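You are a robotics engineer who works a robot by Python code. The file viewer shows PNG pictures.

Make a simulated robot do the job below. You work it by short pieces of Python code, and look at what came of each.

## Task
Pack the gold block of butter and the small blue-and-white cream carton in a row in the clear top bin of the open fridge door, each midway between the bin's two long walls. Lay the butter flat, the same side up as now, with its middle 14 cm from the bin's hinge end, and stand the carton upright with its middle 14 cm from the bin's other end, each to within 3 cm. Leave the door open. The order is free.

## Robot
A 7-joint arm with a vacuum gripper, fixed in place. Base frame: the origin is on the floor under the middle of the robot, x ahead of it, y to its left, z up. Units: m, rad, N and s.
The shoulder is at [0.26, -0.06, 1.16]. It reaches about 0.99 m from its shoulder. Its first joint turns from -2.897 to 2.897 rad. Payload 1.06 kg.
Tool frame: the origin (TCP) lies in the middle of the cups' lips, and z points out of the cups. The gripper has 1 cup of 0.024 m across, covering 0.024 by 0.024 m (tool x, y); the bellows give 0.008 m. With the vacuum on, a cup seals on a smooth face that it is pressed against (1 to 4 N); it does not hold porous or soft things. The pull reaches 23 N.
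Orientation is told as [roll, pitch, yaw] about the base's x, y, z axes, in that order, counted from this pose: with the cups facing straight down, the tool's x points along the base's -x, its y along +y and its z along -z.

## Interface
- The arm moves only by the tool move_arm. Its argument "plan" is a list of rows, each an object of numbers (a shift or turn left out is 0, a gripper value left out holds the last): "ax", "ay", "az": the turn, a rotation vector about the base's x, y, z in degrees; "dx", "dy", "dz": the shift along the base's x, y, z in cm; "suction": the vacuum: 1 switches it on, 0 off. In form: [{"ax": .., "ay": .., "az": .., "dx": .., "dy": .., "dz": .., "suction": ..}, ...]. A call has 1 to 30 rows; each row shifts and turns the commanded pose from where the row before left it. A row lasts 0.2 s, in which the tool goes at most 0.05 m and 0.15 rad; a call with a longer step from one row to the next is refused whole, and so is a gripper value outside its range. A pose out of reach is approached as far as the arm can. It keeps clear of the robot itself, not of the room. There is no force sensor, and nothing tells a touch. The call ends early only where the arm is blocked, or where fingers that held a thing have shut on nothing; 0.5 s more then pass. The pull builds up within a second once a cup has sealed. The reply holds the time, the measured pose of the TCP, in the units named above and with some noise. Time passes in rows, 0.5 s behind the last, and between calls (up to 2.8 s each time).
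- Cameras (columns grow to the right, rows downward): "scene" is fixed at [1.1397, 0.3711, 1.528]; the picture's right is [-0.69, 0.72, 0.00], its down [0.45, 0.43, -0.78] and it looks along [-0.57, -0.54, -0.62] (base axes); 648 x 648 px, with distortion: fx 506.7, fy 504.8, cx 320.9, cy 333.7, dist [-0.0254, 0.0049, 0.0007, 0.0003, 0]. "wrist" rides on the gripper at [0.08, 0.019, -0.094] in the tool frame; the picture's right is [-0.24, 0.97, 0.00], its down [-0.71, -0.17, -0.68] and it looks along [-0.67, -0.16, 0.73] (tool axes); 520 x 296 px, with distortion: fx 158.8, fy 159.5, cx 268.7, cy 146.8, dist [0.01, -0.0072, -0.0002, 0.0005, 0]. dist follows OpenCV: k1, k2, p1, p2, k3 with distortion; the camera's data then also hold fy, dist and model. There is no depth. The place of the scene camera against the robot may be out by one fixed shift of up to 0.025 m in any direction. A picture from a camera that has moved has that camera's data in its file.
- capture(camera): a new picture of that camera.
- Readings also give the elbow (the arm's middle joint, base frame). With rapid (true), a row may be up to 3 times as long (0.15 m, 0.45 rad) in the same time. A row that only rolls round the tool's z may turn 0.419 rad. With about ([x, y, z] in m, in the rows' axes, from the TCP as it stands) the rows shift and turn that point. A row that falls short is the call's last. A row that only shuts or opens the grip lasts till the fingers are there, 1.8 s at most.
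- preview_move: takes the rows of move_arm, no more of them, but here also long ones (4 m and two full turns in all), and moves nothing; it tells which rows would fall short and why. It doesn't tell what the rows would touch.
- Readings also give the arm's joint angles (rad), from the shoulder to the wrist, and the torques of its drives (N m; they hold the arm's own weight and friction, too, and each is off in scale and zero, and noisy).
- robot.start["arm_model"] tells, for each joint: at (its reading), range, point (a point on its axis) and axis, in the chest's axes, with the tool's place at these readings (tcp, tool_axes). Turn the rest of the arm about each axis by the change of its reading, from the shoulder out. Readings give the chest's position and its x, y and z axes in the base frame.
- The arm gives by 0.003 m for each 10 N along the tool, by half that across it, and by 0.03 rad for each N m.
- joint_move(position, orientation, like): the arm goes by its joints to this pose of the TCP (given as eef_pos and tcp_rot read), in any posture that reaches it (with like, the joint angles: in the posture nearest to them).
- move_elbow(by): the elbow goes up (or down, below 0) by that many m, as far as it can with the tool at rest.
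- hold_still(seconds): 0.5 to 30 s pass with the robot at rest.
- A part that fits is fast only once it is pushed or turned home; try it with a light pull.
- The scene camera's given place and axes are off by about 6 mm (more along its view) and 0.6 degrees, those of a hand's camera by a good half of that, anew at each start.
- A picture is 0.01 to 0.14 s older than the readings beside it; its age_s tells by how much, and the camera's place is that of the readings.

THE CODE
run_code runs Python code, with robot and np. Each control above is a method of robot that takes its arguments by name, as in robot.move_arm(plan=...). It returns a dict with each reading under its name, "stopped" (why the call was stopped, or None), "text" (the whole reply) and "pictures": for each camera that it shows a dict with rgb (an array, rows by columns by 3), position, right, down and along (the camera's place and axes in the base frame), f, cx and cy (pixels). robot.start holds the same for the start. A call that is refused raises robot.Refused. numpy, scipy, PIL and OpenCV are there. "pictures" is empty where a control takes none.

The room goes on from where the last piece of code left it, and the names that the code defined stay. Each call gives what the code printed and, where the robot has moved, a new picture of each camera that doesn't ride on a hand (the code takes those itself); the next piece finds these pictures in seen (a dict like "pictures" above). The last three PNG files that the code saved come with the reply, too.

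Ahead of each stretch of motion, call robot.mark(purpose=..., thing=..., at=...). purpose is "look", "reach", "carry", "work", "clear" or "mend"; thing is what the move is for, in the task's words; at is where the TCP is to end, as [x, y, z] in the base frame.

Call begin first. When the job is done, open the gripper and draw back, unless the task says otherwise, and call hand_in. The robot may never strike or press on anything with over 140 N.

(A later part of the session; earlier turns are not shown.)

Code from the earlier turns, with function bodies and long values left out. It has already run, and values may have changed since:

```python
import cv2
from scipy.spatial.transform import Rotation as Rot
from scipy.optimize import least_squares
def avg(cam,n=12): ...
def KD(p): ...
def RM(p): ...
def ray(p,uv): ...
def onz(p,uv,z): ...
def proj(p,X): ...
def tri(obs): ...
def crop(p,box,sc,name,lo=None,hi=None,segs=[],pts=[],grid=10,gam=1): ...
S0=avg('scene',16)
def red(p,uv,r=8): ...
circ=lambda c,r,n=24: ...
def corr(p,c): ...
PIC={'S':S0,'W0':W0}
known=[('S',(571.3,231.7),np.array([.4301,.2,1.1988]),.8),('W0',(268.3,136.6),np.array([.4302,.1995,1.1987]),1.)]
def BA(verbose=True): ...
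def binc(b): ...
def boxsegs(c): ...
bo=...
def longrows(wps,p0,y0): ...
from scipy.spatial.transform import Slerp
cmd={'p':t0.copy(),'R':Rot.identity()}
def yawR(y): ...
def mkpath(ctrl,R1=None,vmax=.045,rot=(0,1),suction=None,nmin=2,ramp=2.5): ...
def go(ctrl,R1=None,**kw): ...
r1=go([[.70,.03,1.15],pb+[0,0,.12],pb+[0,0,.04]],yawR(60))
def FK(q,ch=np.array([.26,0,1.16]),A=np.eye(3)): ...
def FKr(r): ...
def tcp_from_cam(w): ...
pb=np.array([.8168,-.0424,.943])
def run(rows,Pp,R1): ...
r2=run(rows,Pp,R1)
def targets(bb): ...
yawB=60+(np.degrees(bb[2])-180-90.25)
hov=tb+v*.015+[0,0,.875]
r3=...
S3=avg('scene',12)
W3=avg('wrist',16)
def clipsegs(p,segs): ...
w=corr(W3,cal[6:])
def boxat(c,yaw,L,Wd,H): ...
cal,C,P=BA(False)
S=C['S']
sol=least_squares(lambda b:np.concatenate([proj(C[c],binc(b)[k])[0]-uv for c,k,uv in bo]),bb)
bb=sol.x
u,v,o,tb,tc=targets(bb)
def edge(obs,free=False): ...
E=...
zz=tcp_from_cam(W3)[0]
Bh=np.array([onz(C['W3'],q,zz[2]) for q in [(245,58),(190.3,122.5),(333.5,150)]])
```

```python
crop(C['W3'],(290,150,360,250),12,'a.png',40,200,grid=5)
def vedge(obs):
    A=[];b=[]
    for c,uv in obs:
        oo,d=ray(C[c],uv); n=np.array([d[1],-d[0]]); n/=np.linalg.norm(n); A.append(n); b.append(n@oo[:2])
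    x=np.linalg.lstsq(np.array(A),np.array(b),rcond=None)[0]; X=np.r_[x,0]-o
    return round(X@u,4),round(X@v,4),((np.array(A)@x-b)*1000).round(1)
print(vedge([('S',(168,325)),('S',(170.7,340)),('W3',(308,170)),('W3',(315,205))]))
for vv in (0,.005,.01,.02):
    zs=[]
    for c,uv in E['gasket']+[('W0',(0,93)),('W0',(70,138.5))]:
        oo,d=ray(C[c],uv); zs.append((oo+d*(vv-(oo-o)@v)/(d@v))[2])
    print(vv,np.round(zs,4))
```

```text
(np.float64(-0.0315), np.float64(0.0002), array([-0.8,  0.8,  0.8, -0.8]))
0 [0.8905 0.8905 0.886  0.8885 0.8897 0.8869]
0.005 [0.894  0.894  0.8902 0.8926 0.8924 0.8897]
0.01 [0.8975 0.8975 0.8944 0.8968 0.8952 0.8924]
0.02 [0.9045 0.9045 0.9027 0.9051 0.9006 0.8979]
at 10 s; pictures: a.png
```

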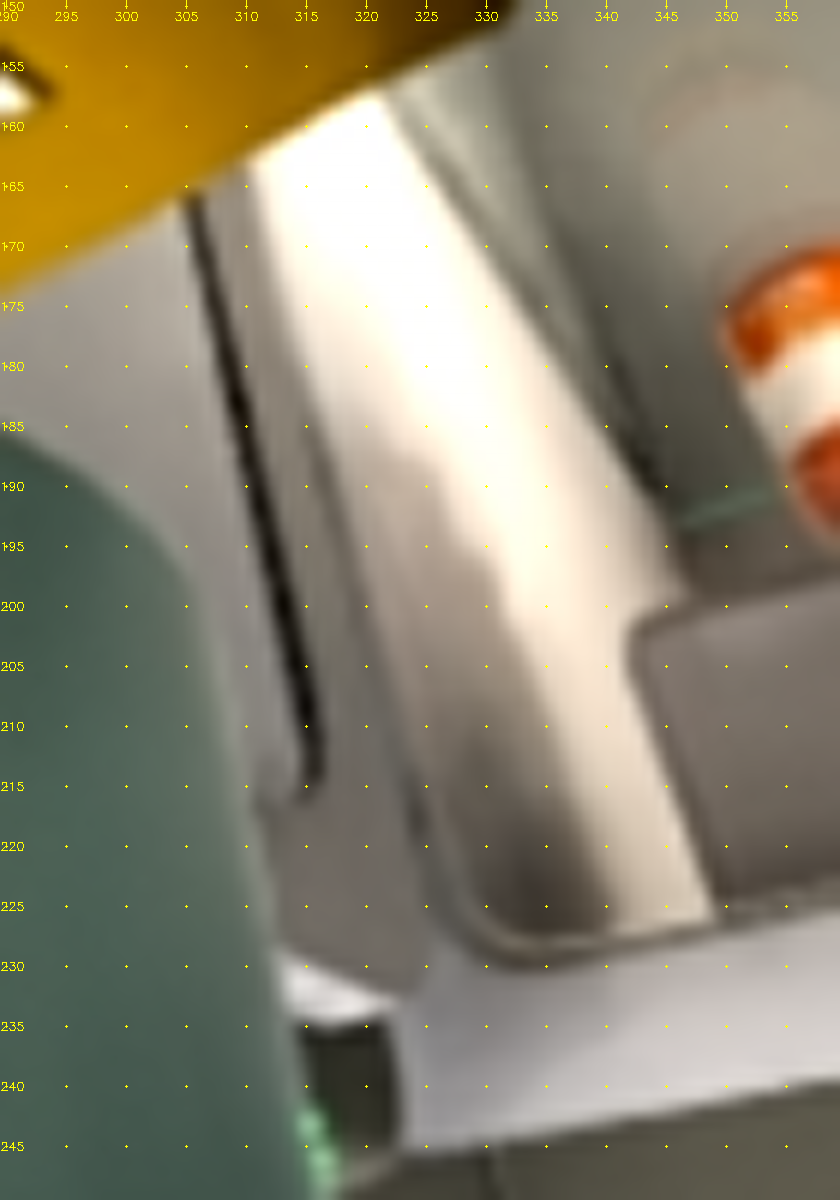

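```python
def simik(q,p1,R1,n=30):
    q=np.array(q,float); p0=FK(q)[0]; Rt=R1.as_matrix()@np.diag([-1,1,-1.]); R0=FK(q)[1]
    sl=Slerp([0,1],Rot.from_matrix([R0,Rt]))
    for s in list(np.linspace(0,1,n))+[1]*10:
        p,R,Ps,As=FK(q); J=np.vstack([np.cross(As,p-Ps).T,As.T])
        e=np.r_[p0+(p1-p0)*s-p,(sl(s)*Rot.from_matrix(R).inv()).as_rotvec()]
        q+=J.T@np.linalg.solve(J@J.T+1e-5*np.eye(6),e)
    return q
for z in (.875,.8,.743):
    q=simik(r3['joint angles'],tb+[0,0,z],cmd['R']); f=FK(q); print(z,q.round(2),'ax6',f[3][5].round(2),'v comp',(f[3][5]@v).round(2),'forearm',f[3][4].round(2))
pl=o+u*.142+v*.049+[0,0,.7435]
rows,Pp,R1=mkpath([pl+[0,0,.11],pl+[0,0,.08],pl],vmax=.025,ramp=3)
pv=robot.preview_move(plan=rows); print({k:x for k,x in pv.items() if k!='pictures'}); print(np.c_[(Pp-o)@v,Pp[:,2]].round(4))
```

```text
0.875 [ 0.65  0.88 -0.22  1.9   0.44  0.41 -0.84] ax6 [0.93 0.36 0.  ] v comp 0.2 forearm [ 0.14 -0.37 -0.92]
0.8 [ 0.7   1.04 -0.16  1.84  0.47  0.3  -0.87] ax6 [0.94 0.34 0.  ] v comp 0.17 forearm [ 0.1  -0.28 -0.95]
0.743 [ 0.73  1.16 -0.12  1.76  0.47  0.24 -0.88] ax6 [0.94 0.33 0.  ] v comp 0.16 forearm [ 0.08 -0.23 -0.97]
{'stopped': None, 'text': 'every row is in reach', 'every row is in reach': ''}
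[[0.0619 0.875 ]
 [0.0601 0.8718]
 [0.0558 0.8615]
 [0.0519 0.8434]
 [0.05   0.8213]
 [0.0493 0.7991]
 [0.049  0.7768]
 [0.049  0.7583]
 [0.049  0.7472]
 [0.049  0.7435]]
at 10 s; pictures: scene
```

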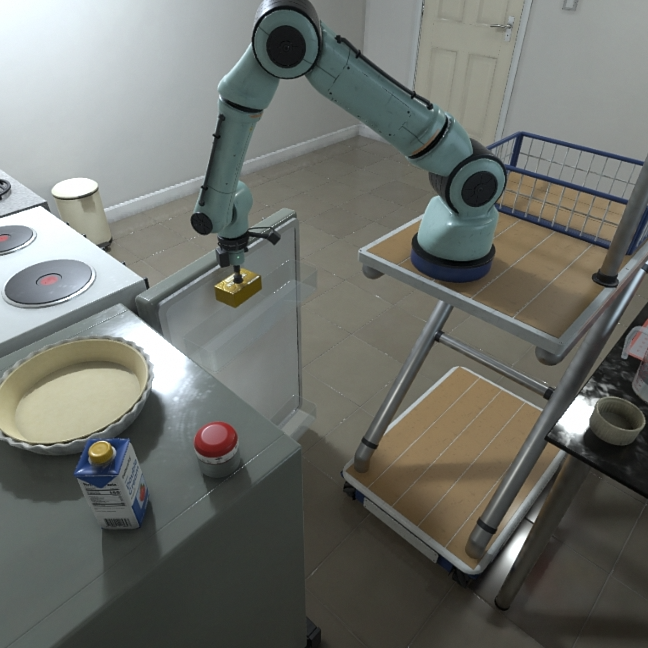

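```python
robot.mark(purpose='carry',thing='gold block of butter',at=pl.tolist())
r4=go([pl+[0,0,.11],pl+[0,0,.08],pl+[0,0,.0085]],vmax=.026,ramp=2.5)
S4=avg('scene',12); W4=avg('wrist',16); w=corr(W4,cal[6:])
f=FKr(r4); print(f[3][5]@v, tcp_from_cam(W4))
crop(w,(0,0,520,296),3,'a.png',40,200,grid=20,segs=clipsegs(w,boxsegs(binc(bb))))
crop(corr(S4,cal[:6]),(125,195,330,385),7,'b.png',gam=.8)
```

```text
8 rows; cmd [ 0.5442 -0.4564  0.752 ] stopped None
t: 11.9
eef_pos: [0.5439, -0.4566, 0.752]
tcp_rot: [0.002, 0.001, -0.352]
joint angles: [0.721, 1.138, -0.131, 1.784, 0.503, 0.253, -0.911]
joint torques: [0.88, -17.16, 0.21, -0.52, 0.23, -0.08, -0.07]
elbow: [0.5507, -0.3231, 1.2959]
joints allow a turn about the tool's z of: [4.363, -4.014]
chest position: [0.2617, -0.0015, 1.1603]
chest axes: [[1.0, 0.0, -0.0009], [0.0, 1.0, 0.0007], [0.0009, -0.0007, 1.0]]
0.13083136977885798 (array([ 0.54382495, -0.45623484,  0.75168516]), array([  0.04953099,  -0.06980518, -20.11865901]))
at 12 s; pictures: scene, a.png, b.png
```

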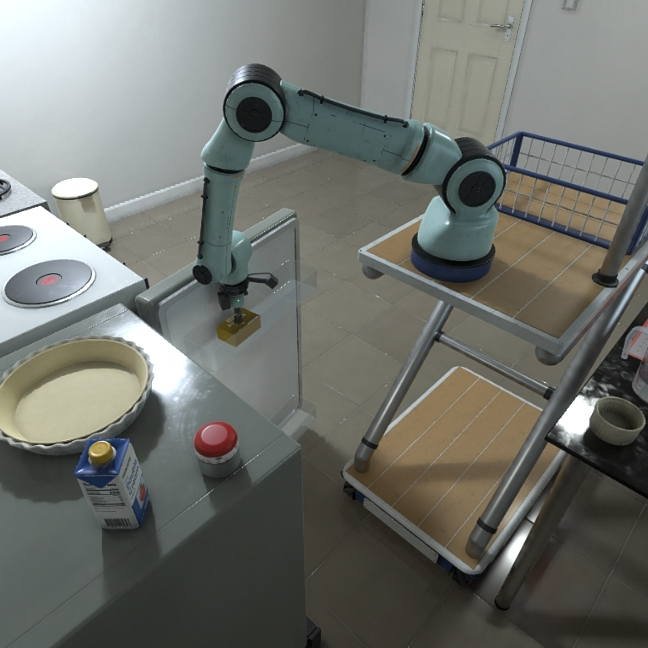

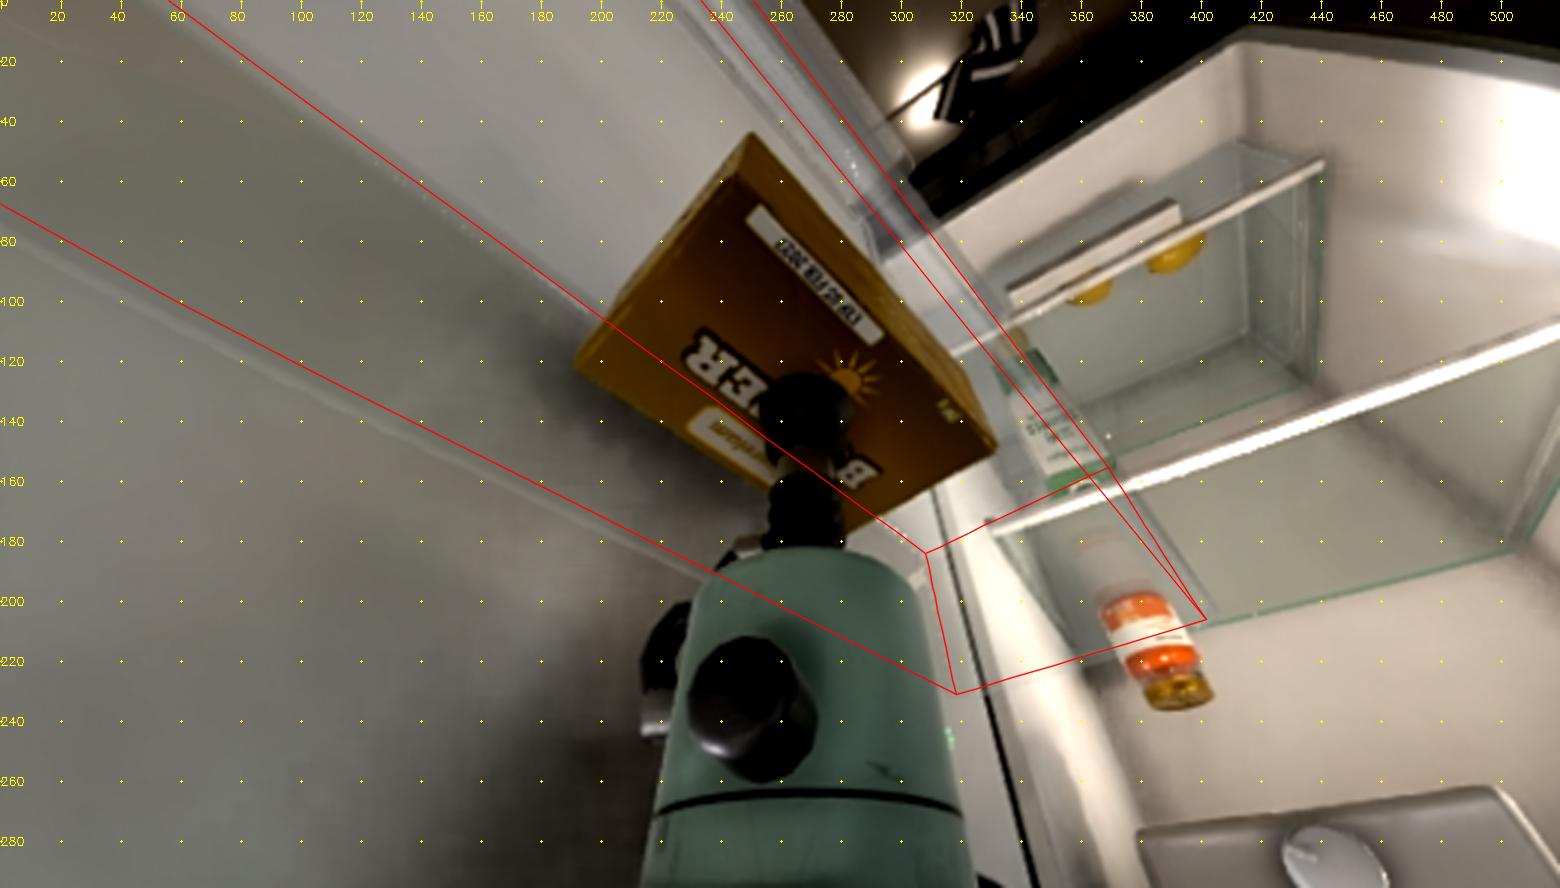

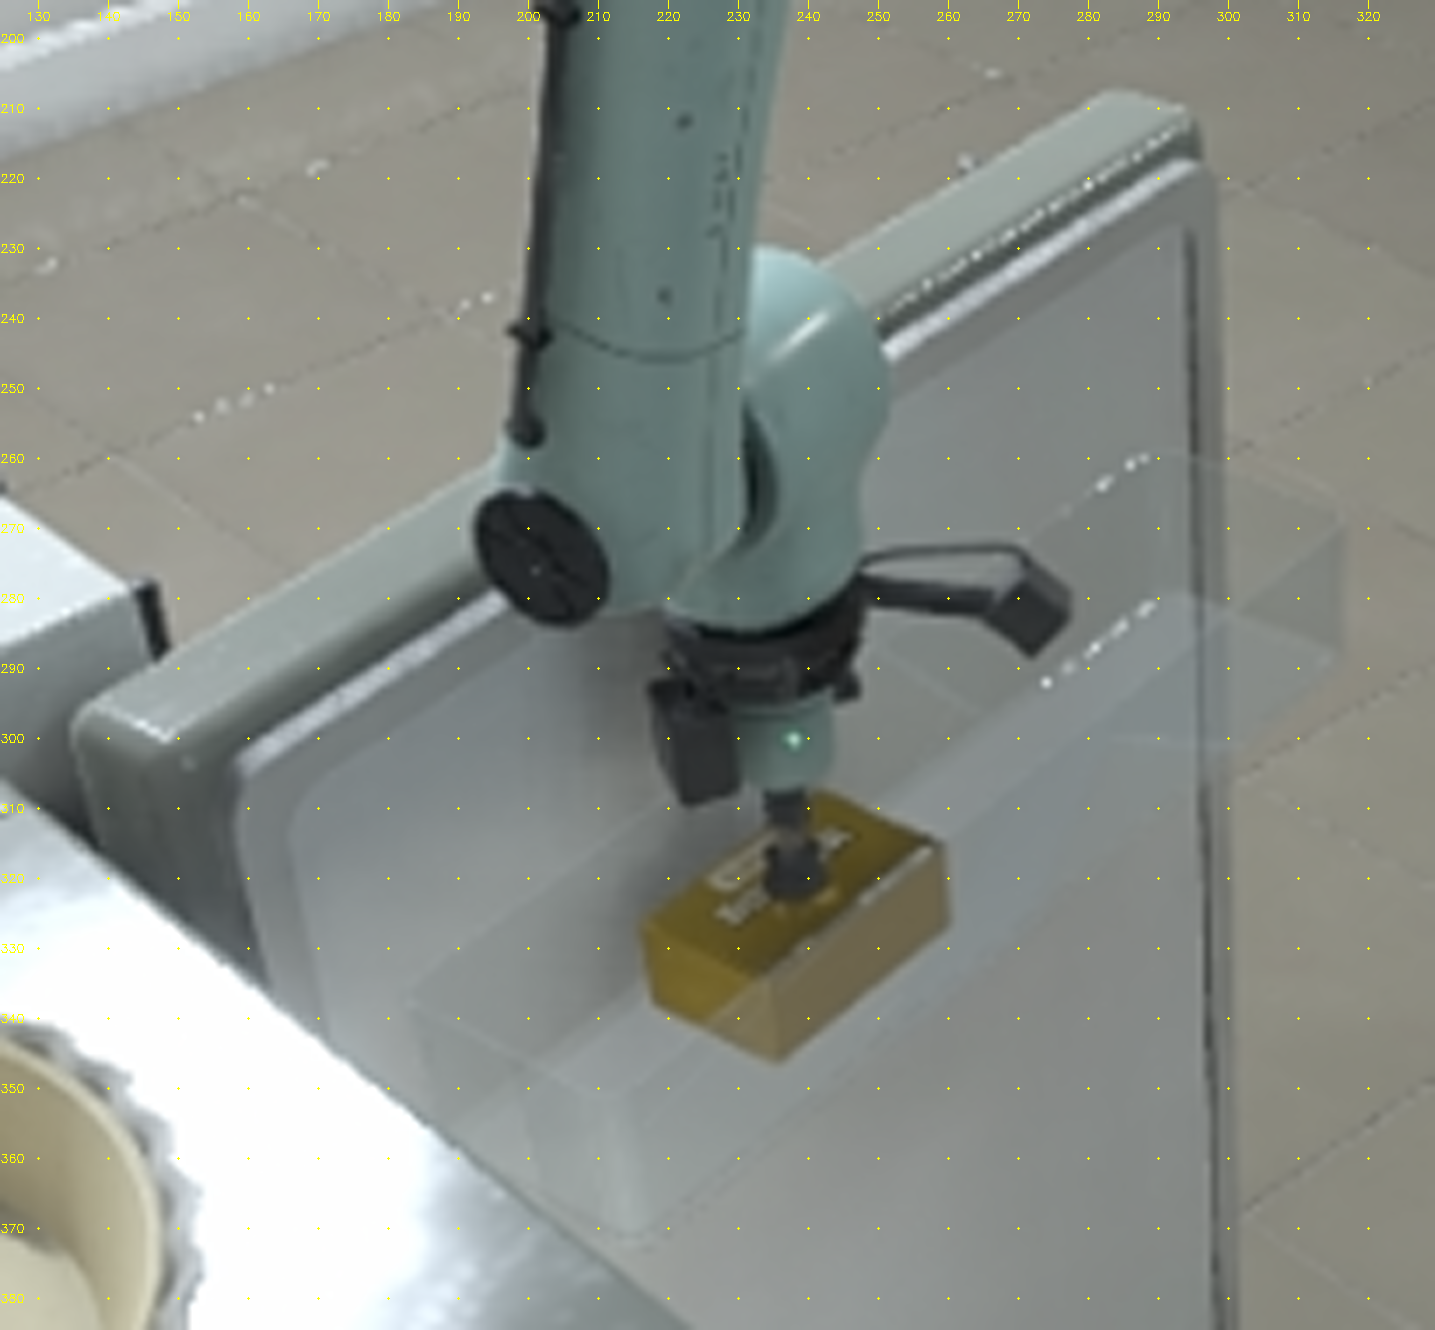

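```python
pl[2]=.742
r5=go([pl],vmax=.006)
W5=avg('wrist',8); print(tcp_from_cam(W5))
crop(W4,(180,35,345,190),6,'a.png',0,160)
crop(W5,(180,35,345,190),6,'b.png',0,160)
```

```text
2 rows; cmd [ 0.5442 -0.4564  0.742 ] stopped None
t: 12.5
eef_pos: [0.543, -0.4568, 0.7444]
tcp_rot: [0.002, 0.001, -0.352]
joint angles: [0.726, 1.154, -0.126, 1.773, 0.501, 0.246, -0.913]
joint torques: [0.95, -13.23, 0.71, -0.85, 0.22, -0.31, 0.08]
elbow: [0.5513, -0.3235, 1.2889]
joints allow a turn about the tool's z of: [4.363, -4.014]
chest position: [0.2616, -0.0014, 1.1603]
chest axes: [[1.0, 0.0, -0.0008], [0.0, 1.0, 0.0006], [0.0008, -0.0006, 1.0]]
(array([ 0.5420727 , -0.45690767,  0.74357621]), array([ -0.02374224,   0.02187805, -20.20747253]))
at 13 s; pictures: scene, a.png, b.png
```

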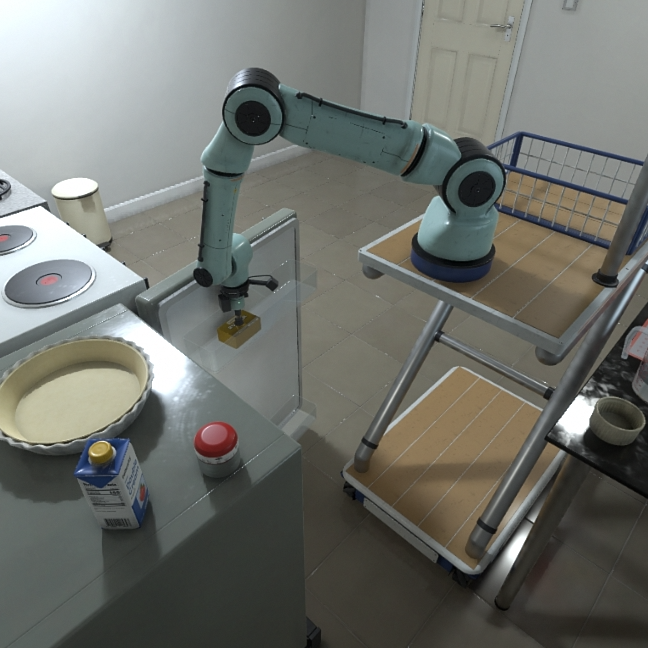

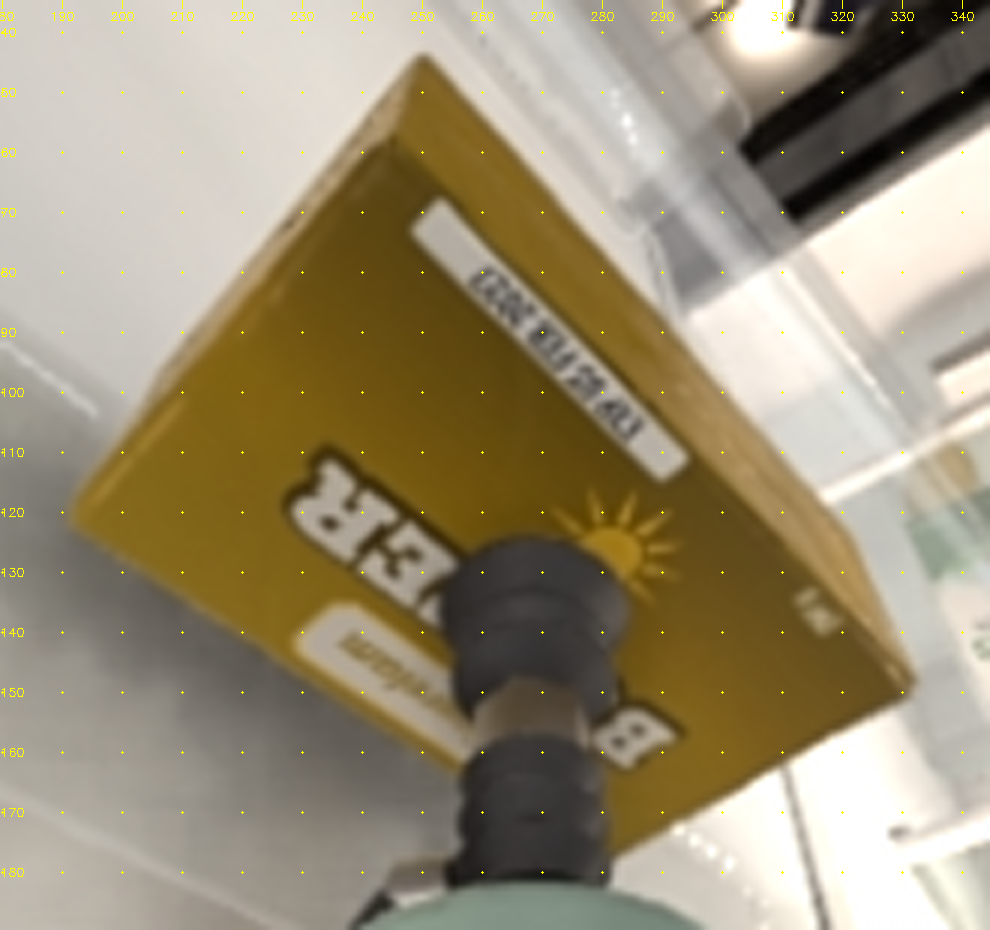

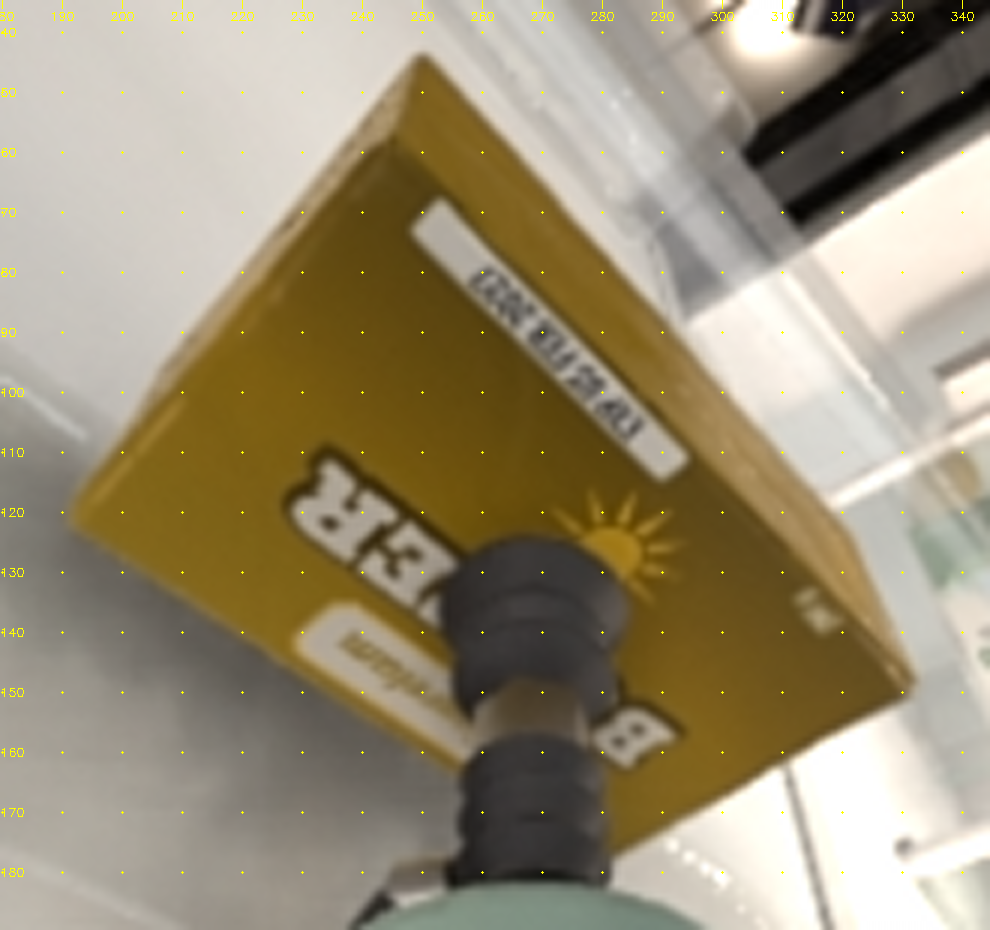

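```python
print(FKr(r4)[0],FKr(r5)[0],FKr(r1)[0],FKr(r2)[0])
def shift(a,b,box):
    x0,y0,x1,y1=box; A=a['rgb'][y0:y1,x0:x1].mean(2).astype(np.float32); B_=b['rgb'][y0:y1,x0:x1].mean(2).astype(np.float32)
    M=np.eye(2,3,dtype=np.float32); cv2.findTransformECC(A,B_,M,cv2.MOTION_TRANSLATION,(3,200,1e-6),None,1); return M[:,2]
S5=avg('scene',12)
print('butter in wrist',shift(W4,W5,(225,105,252,135)),shift(W4,W5,(246,64,266,90)))
print('butter in scene',shift(S4,S5,(212,322,264,352)),'pred/10mm',proj(S,pl)-proj(S,pl+[0,0,.01]))
print('hub',shift(S4,S5,(192,262,215,290)),proj(S,pl+[.12,.04,.2])-proj(S,pl+[.12,.04,.21]))
print('door',shift(S0,S5,(270,200,310,240)))
crop(S5,(195,285,285,365),12,'a.png',40,170)
```

```text
[ 0.5433013  -0.45713397  0.75372899] [ 0.5431742  -0.45781497  0.74669515] [ 0.82413697 -0.04513524  0.98591493] [ 0.81667967 -0.04272615  0.94182953]
butter in wrist [-0.00628735 -0.02270205] [-0.0192907   0.02089128]
butter in scene [0.44257998 1.6991771 ] pred/10mm [[0.36544557 3.12737889]]
hub [0.45662534 2.2949064 ] [[0.67923294 4.00464384]]
door [-0.00290132 -0.00573989]
at 13 s; pictures: a.png
```

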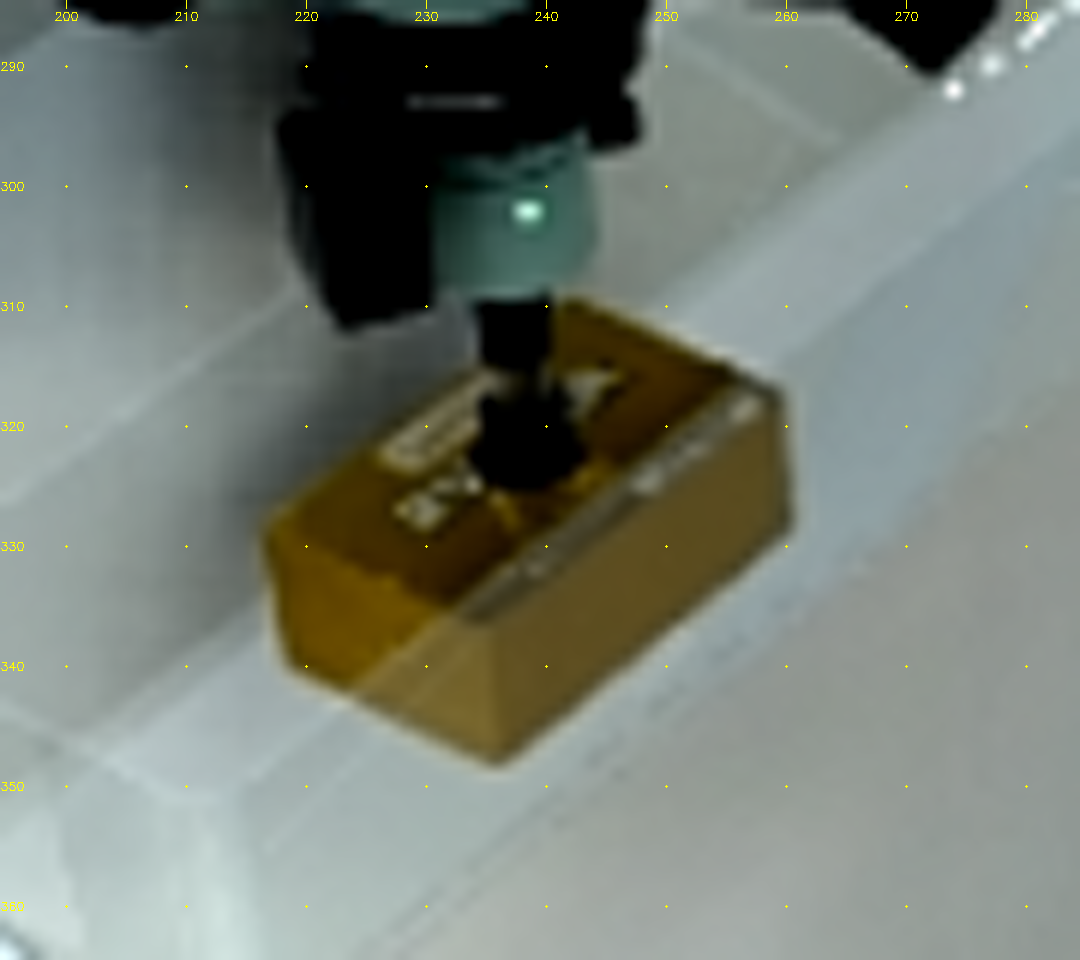

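```python
pc=P['cap'].copy(); print(pc)
crop(S,(70,425,135,485),18,'a.png',gam=.8,grid=5,segs=circ(pc,.012))
crop(C['W1'],(75,230,155,275),18,'b.png',gam=.8,grid=5,segs=circ(pc,.012))
ct=[P['ct1'],P['ct2'],P['ct3']]; print([np.degrees(np.arctan2(*(a-b)[1::-1])) for a,b in [(ct[0],ct[1]),(ct[1],ct[2]),(P['cb1'],P['cb2']),(P['cblue'],P['cblue2'])]])
def prev(wps):
    rows=[];p=cmd['p'];R=cmd['R']
    for q,R1 in wps:
        rows.append(dict(zip(['dx','dy','dz','ax','ay','az'],map(float,np.r_[(np.array(q)-p)*100,np.degrees((R1*R.inv()).as_rotvec())])))); p=np.array(q);R=R1
    return robot.preview_move(plan=rows)['text']
for tilt in (0,1,2):
    Rc=Rot.from_euler('y',-tilt,degrees=True)*yawR(15)
    print(tilt,Rc.apply([0,0,-1]).round(3),prev([(pl+[0,0,.25],cmd['R']),([.98,-.1,1.12],Rc),(pc+[0,0,.015],Rc),(pc+[0,0,-.003],Rc),(pc+[0,0,.02],Rc),(pc+[0,0,.04],Rc),(pc+[-.03,0,.1],Rc)]))
```

```text
[ 1.03983659 -0.06914797  1.03969343]
[np.float64(46.38049305013648), np.float64(135.83442319556497), np.float64(45.14929600464561), np.float64(44.36686835318602)]
0 [ 0.  0. -1.] every row is in reach
1 [ 0.017  0.    -1.   ] every row is in reach
2 [ 0.035  0.    -0.999] every row is in reach
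at 13 s; pictures: scene, a.png, b.png
```

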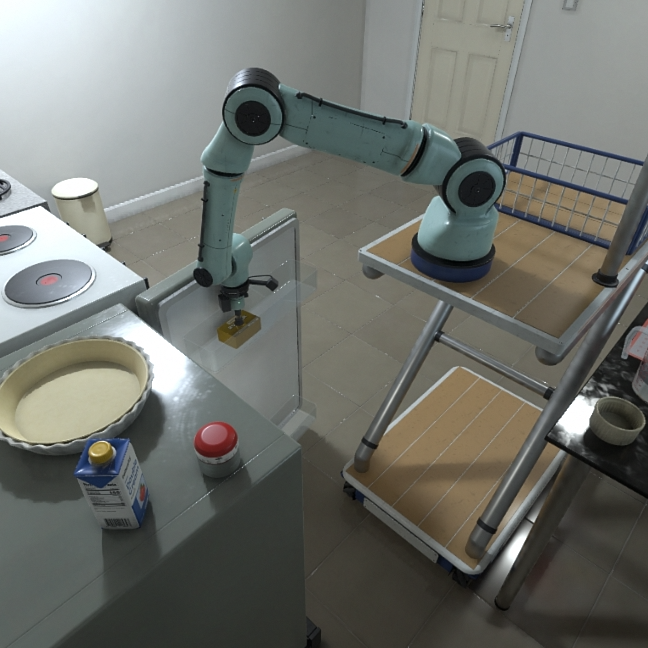

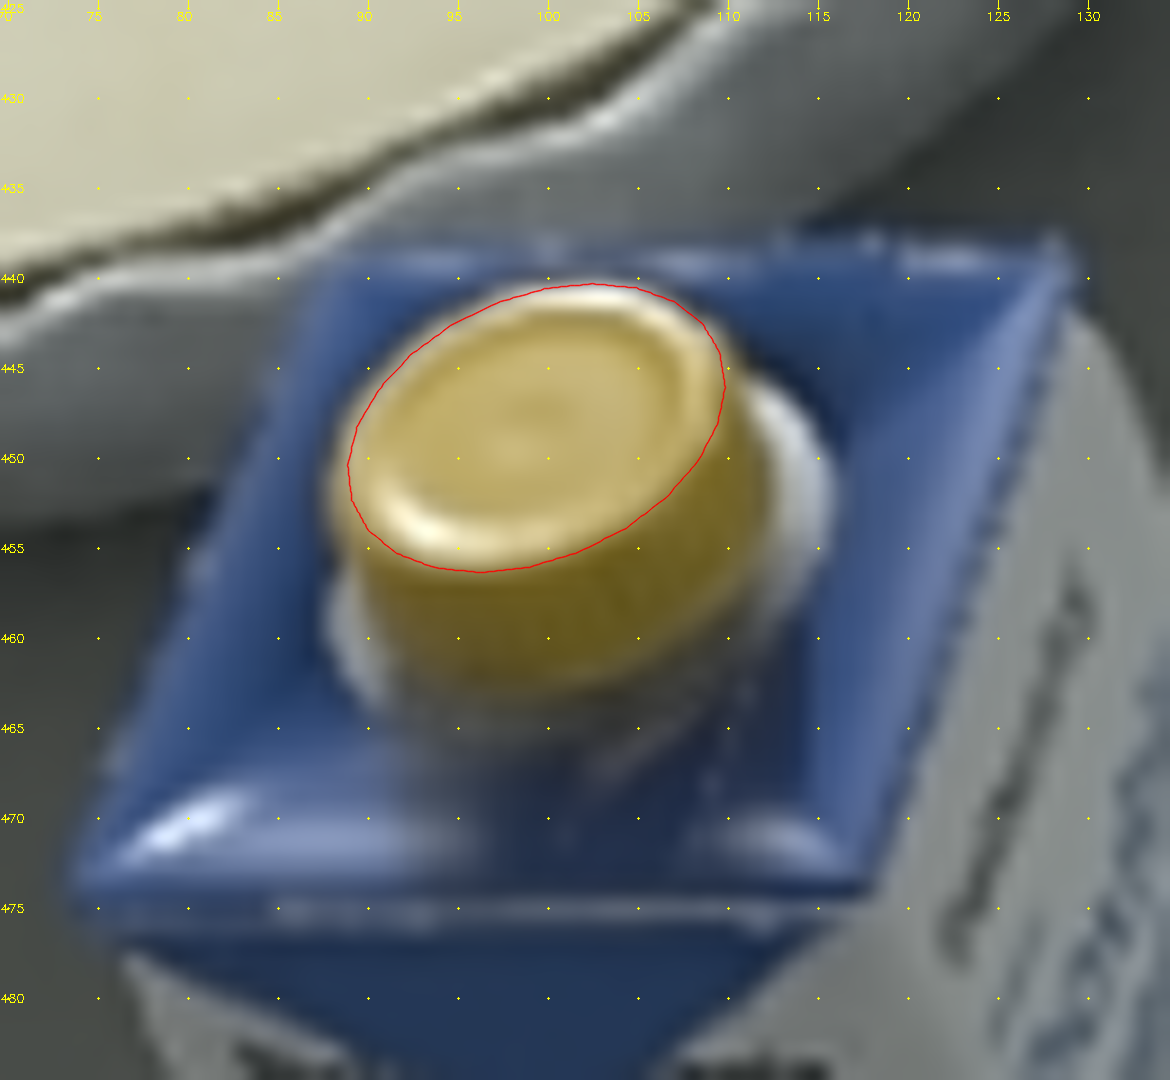

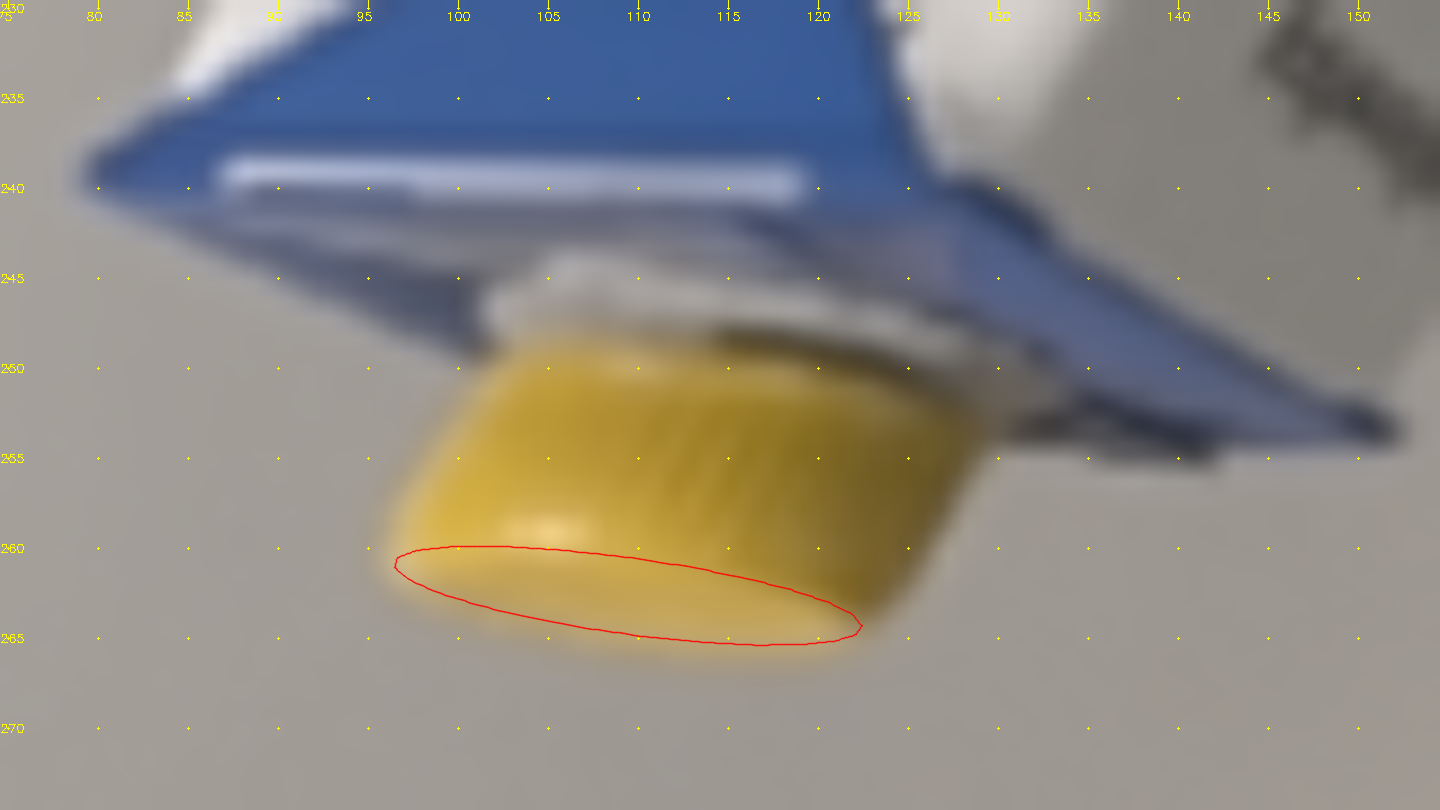

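```python
up=pl+v*.012+[0,0,.12]
robot.mark(purpose='clear',thing='gold block of butter',at=up.tolist())
rows,Pp,R1=mkpath([pl+[0,0,.06],up],vmax=.035,ramp=2.5)
r6=run([dict(suction=0),dict(dz=0)]+rows,Pp,R1)
S6=avg('scene',8); W6=avg('wrist',8); w=corr(W6,cal[6:])
bx=boxsegs(boxat(np.r_[pl[:2],.745],bb[2],.098,.06,.04))
crop(w,(0,0,520,296),3,'a.png',40,200,grid=20,segs=clipsegs(w,boxsegs(binc(bb))+bx))
crop(corr(S6,cal[:6]),(125,195,330,385),6,'b.png',gam=.8,segs=bx)
```

```text
8 rows; cmd [ 0.5422 -0.4445  0.862 ] stopped None
t: 15.0
eef_pos: [0.5423, -0.4449, 0.8631]
tcp_rot: [0.002, 0.003, -0.352]
joint angles: [0.644, 0.885, -0.208, 1.937, 0.466, 0.367, -0.864]
joint torques: [1.11, -24.32, -2.44, -3.51, -0.32, 0.0, 0.0]
elbow: [0.5299, -0.271, 1.3927]
joints allow a turn about the tool's z of: [4.363, -3.665]
chest position: [0.262, -0.0019, 1.1602]
chest axes: [[1.0, 0.0, -0.0011], [0.0, 1.0, 0.001], [0.0011, -0.001, 1.0]]
at 15 s; pictures: scene, a.png, b.png
```

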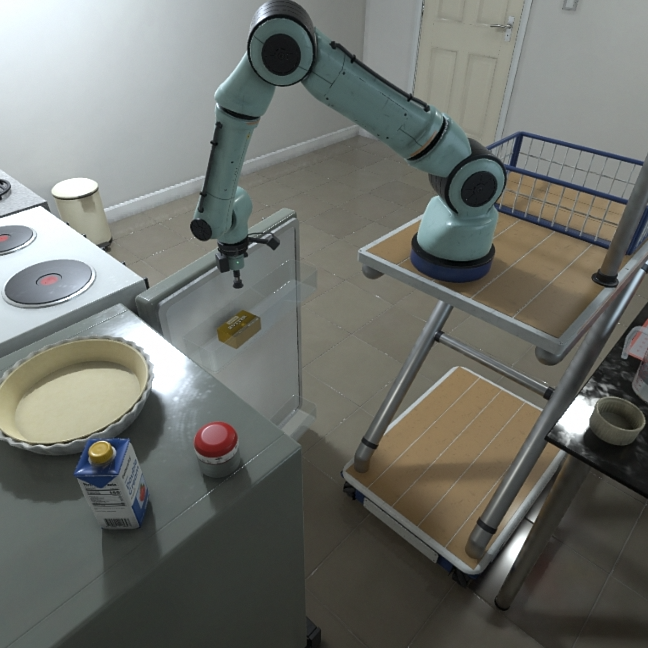

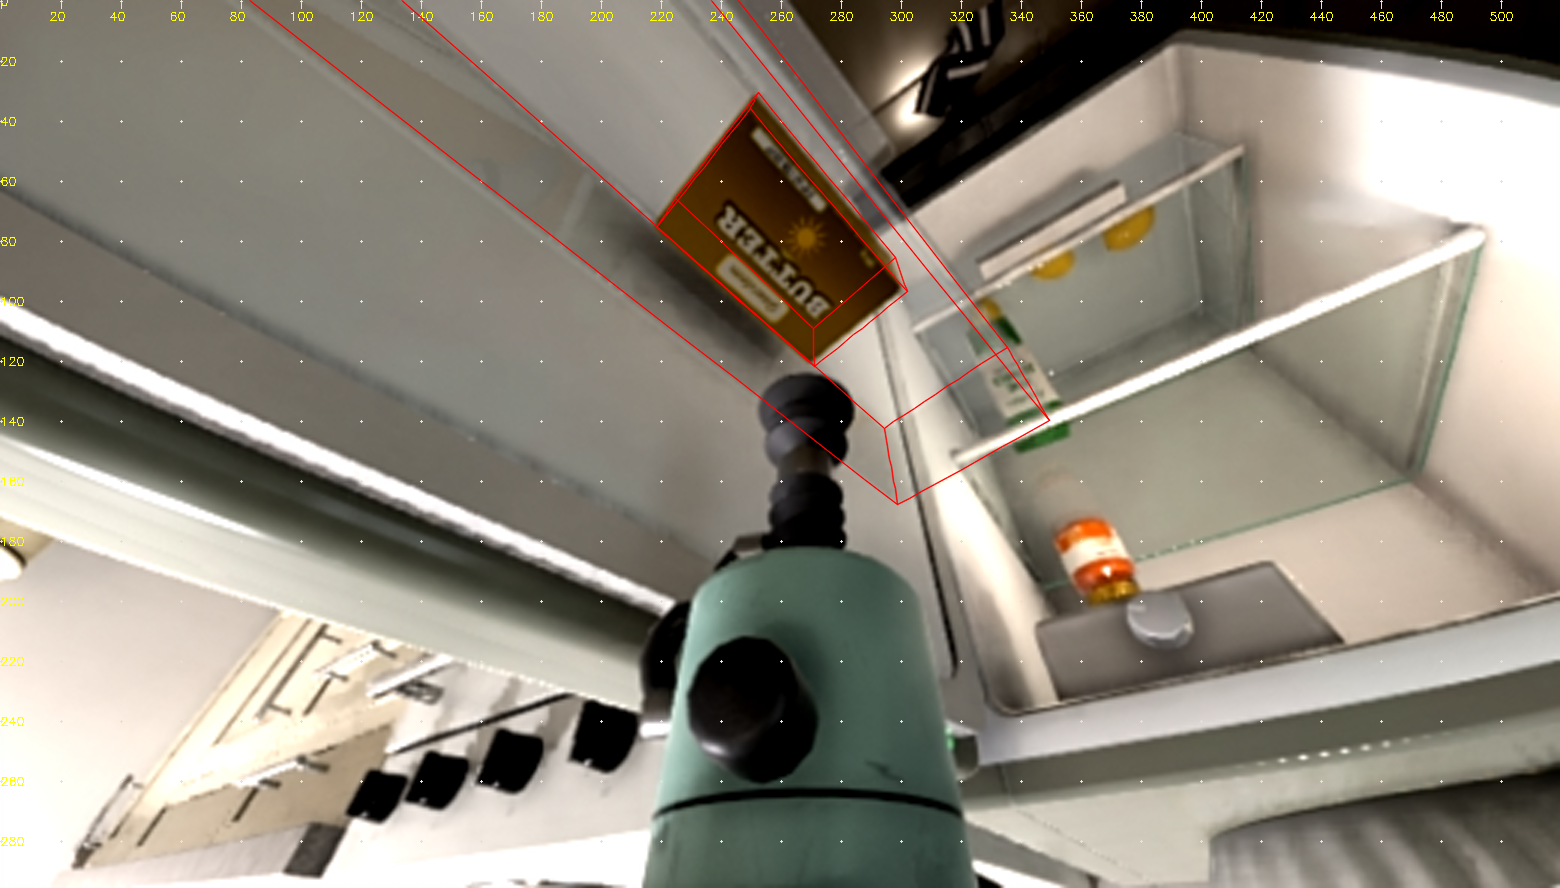

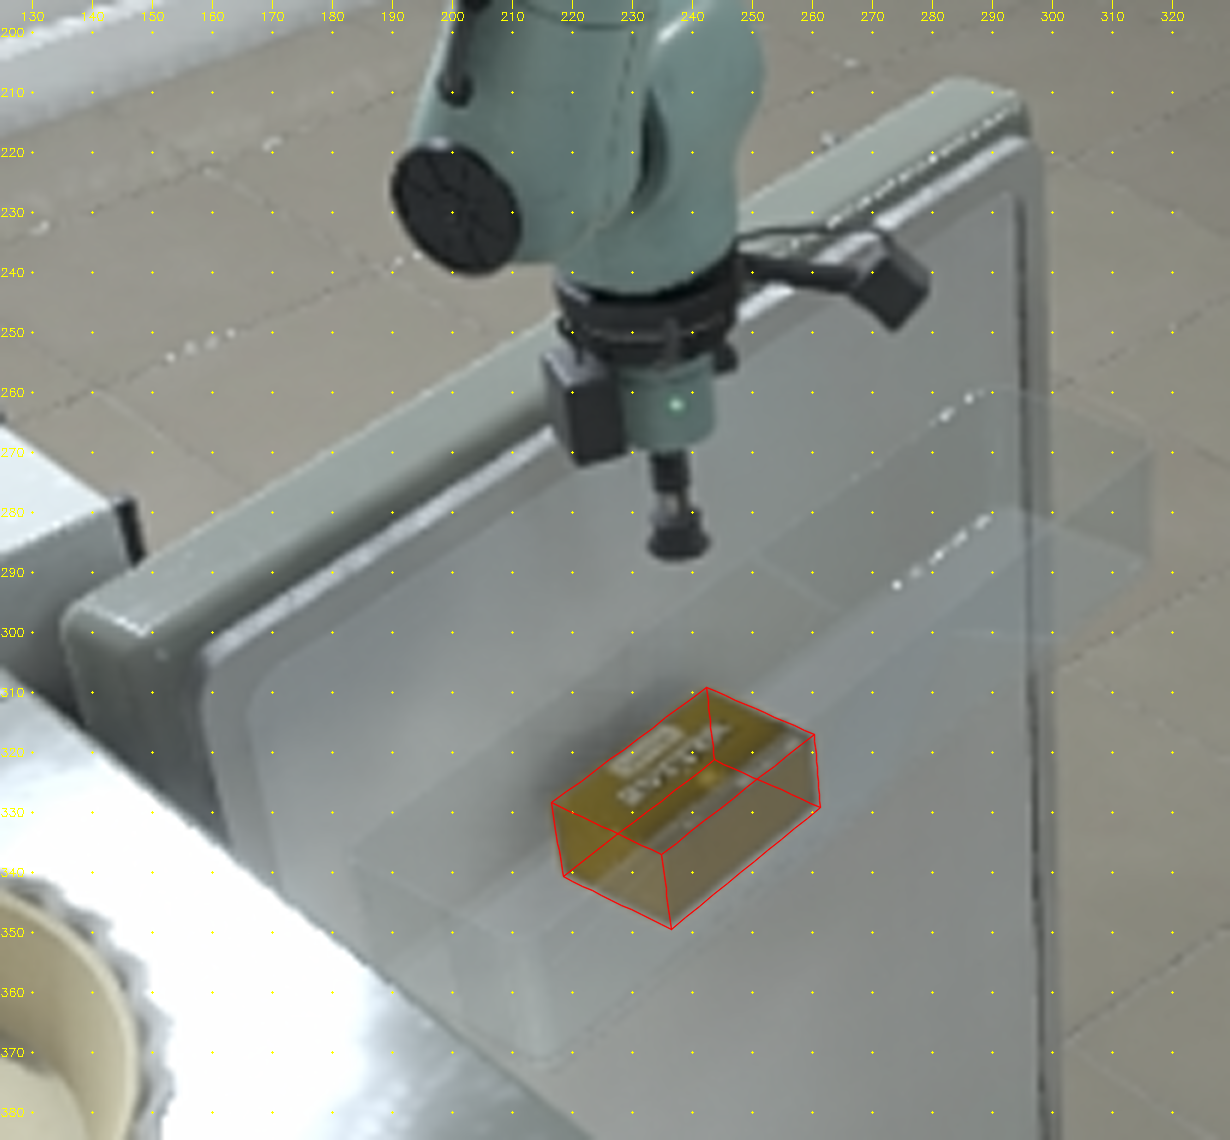

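```python
Rc=Rot.from_euler('y',-1.5,degrees=True)*yawR(15)
robot.mark(purpose='reach',thing='blue-and-white cream carton',at=pc.tolist())
ctrl=[up+v*.03+[0,0,.13],[.70,-.27,1.09],[.98,-.09,1.11],pc+[-.004,0,.05],pc+[0,0,.02]]
rows,Pp,R1=mkpath(ctrl,Rc,rot=(.1,.85),vmax=.046,ramp=3.5); print(Pp.round(3))
r7=run(rows,Pp,R1)
S7=avg('scene',12); W7=avg('wrist',16); w=corr(W7,cal[6:]); print(tcp_from_cam(W7),FKr(r7)[0])
crop(w,(220,70,320,170),12,'a.png',gam=.8,grid=5,segs=circ(pc,.012)+circ(tcp_from_cam(W7)[0],.012))
crop(corr(S7,cal[:6]),(55,395,135,485),14,'b.png',gam=.7,grid=5,segs=circ(pc,.012)+circ(cmd['p'],.012))
```

```text
[[ 0.542 -0.445  0.862]
 [ 0.542 -0.443  0.868]
 [ 0.542 -0.438  0.887]
 [ 0.546 -0.428  0.918]
 [ 0.558 -0.409  0.957]
 [ 0.578 -0.386  0.99 ]
 [ 0.604 -0.36   1.017]
 [ 0.634 -0.334  1.038]
 [ 0.667 -0.307  1.054]
 [ 0.701 -0.28   1.067]
 [ 0.736 -0.254  1.078]
 [ 0.772 -0.228  1.086]
 [ 0.809 -0.202  1.093]
 [ 0.847 -0.177  1.097]
 [ 0.885 -0.153  1.101]
 [ 0.924 -0.129  1.102]
 [ 0.963 -0.106  1.101]
 [ 1.002 -0.085  1.095]
 [ 1.029 -0.073  1.082]
 [ 1.039 -0.069  1.066]
 [ 1.04  -0.069  1.06 ]]
20 rows; cmd [ 1.0398 -0.0691  1.0597] stopped None
t: 19.5
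eef_pos: [1.0404, -0.0683, 1.0594]
tcp_rot: [-0.008, -0.027, 0.258]
joint angles: [-0.093, 1.223, -0.065, 0.468, 0.058, 1.422, -0.192]
joint torques: [0.48, -33.62, -1.52, -8.48, -0.72, -0.15, 0.02]
elbow: [0.6594, -0.0268, 1.2655]
joints allow a turn about the tool's z of: [3.142, -2.967]
chest position: [0.2611, 0.0003, 1.1591]
chest axes: [[1.0, 0.0, -0.0014], [0.0, 1.0, 0.0002], [0.0014, -0.0002, 1.0]]
(array([ 1.0391698 , -0.06756861,  1.05859669]), array([-0.48749102, -1.50396881, 14.74723939])) [ 1.03885069 -0.06730264  1.06075076]
at 19 s; pictures: scene, a.png, b.png
```

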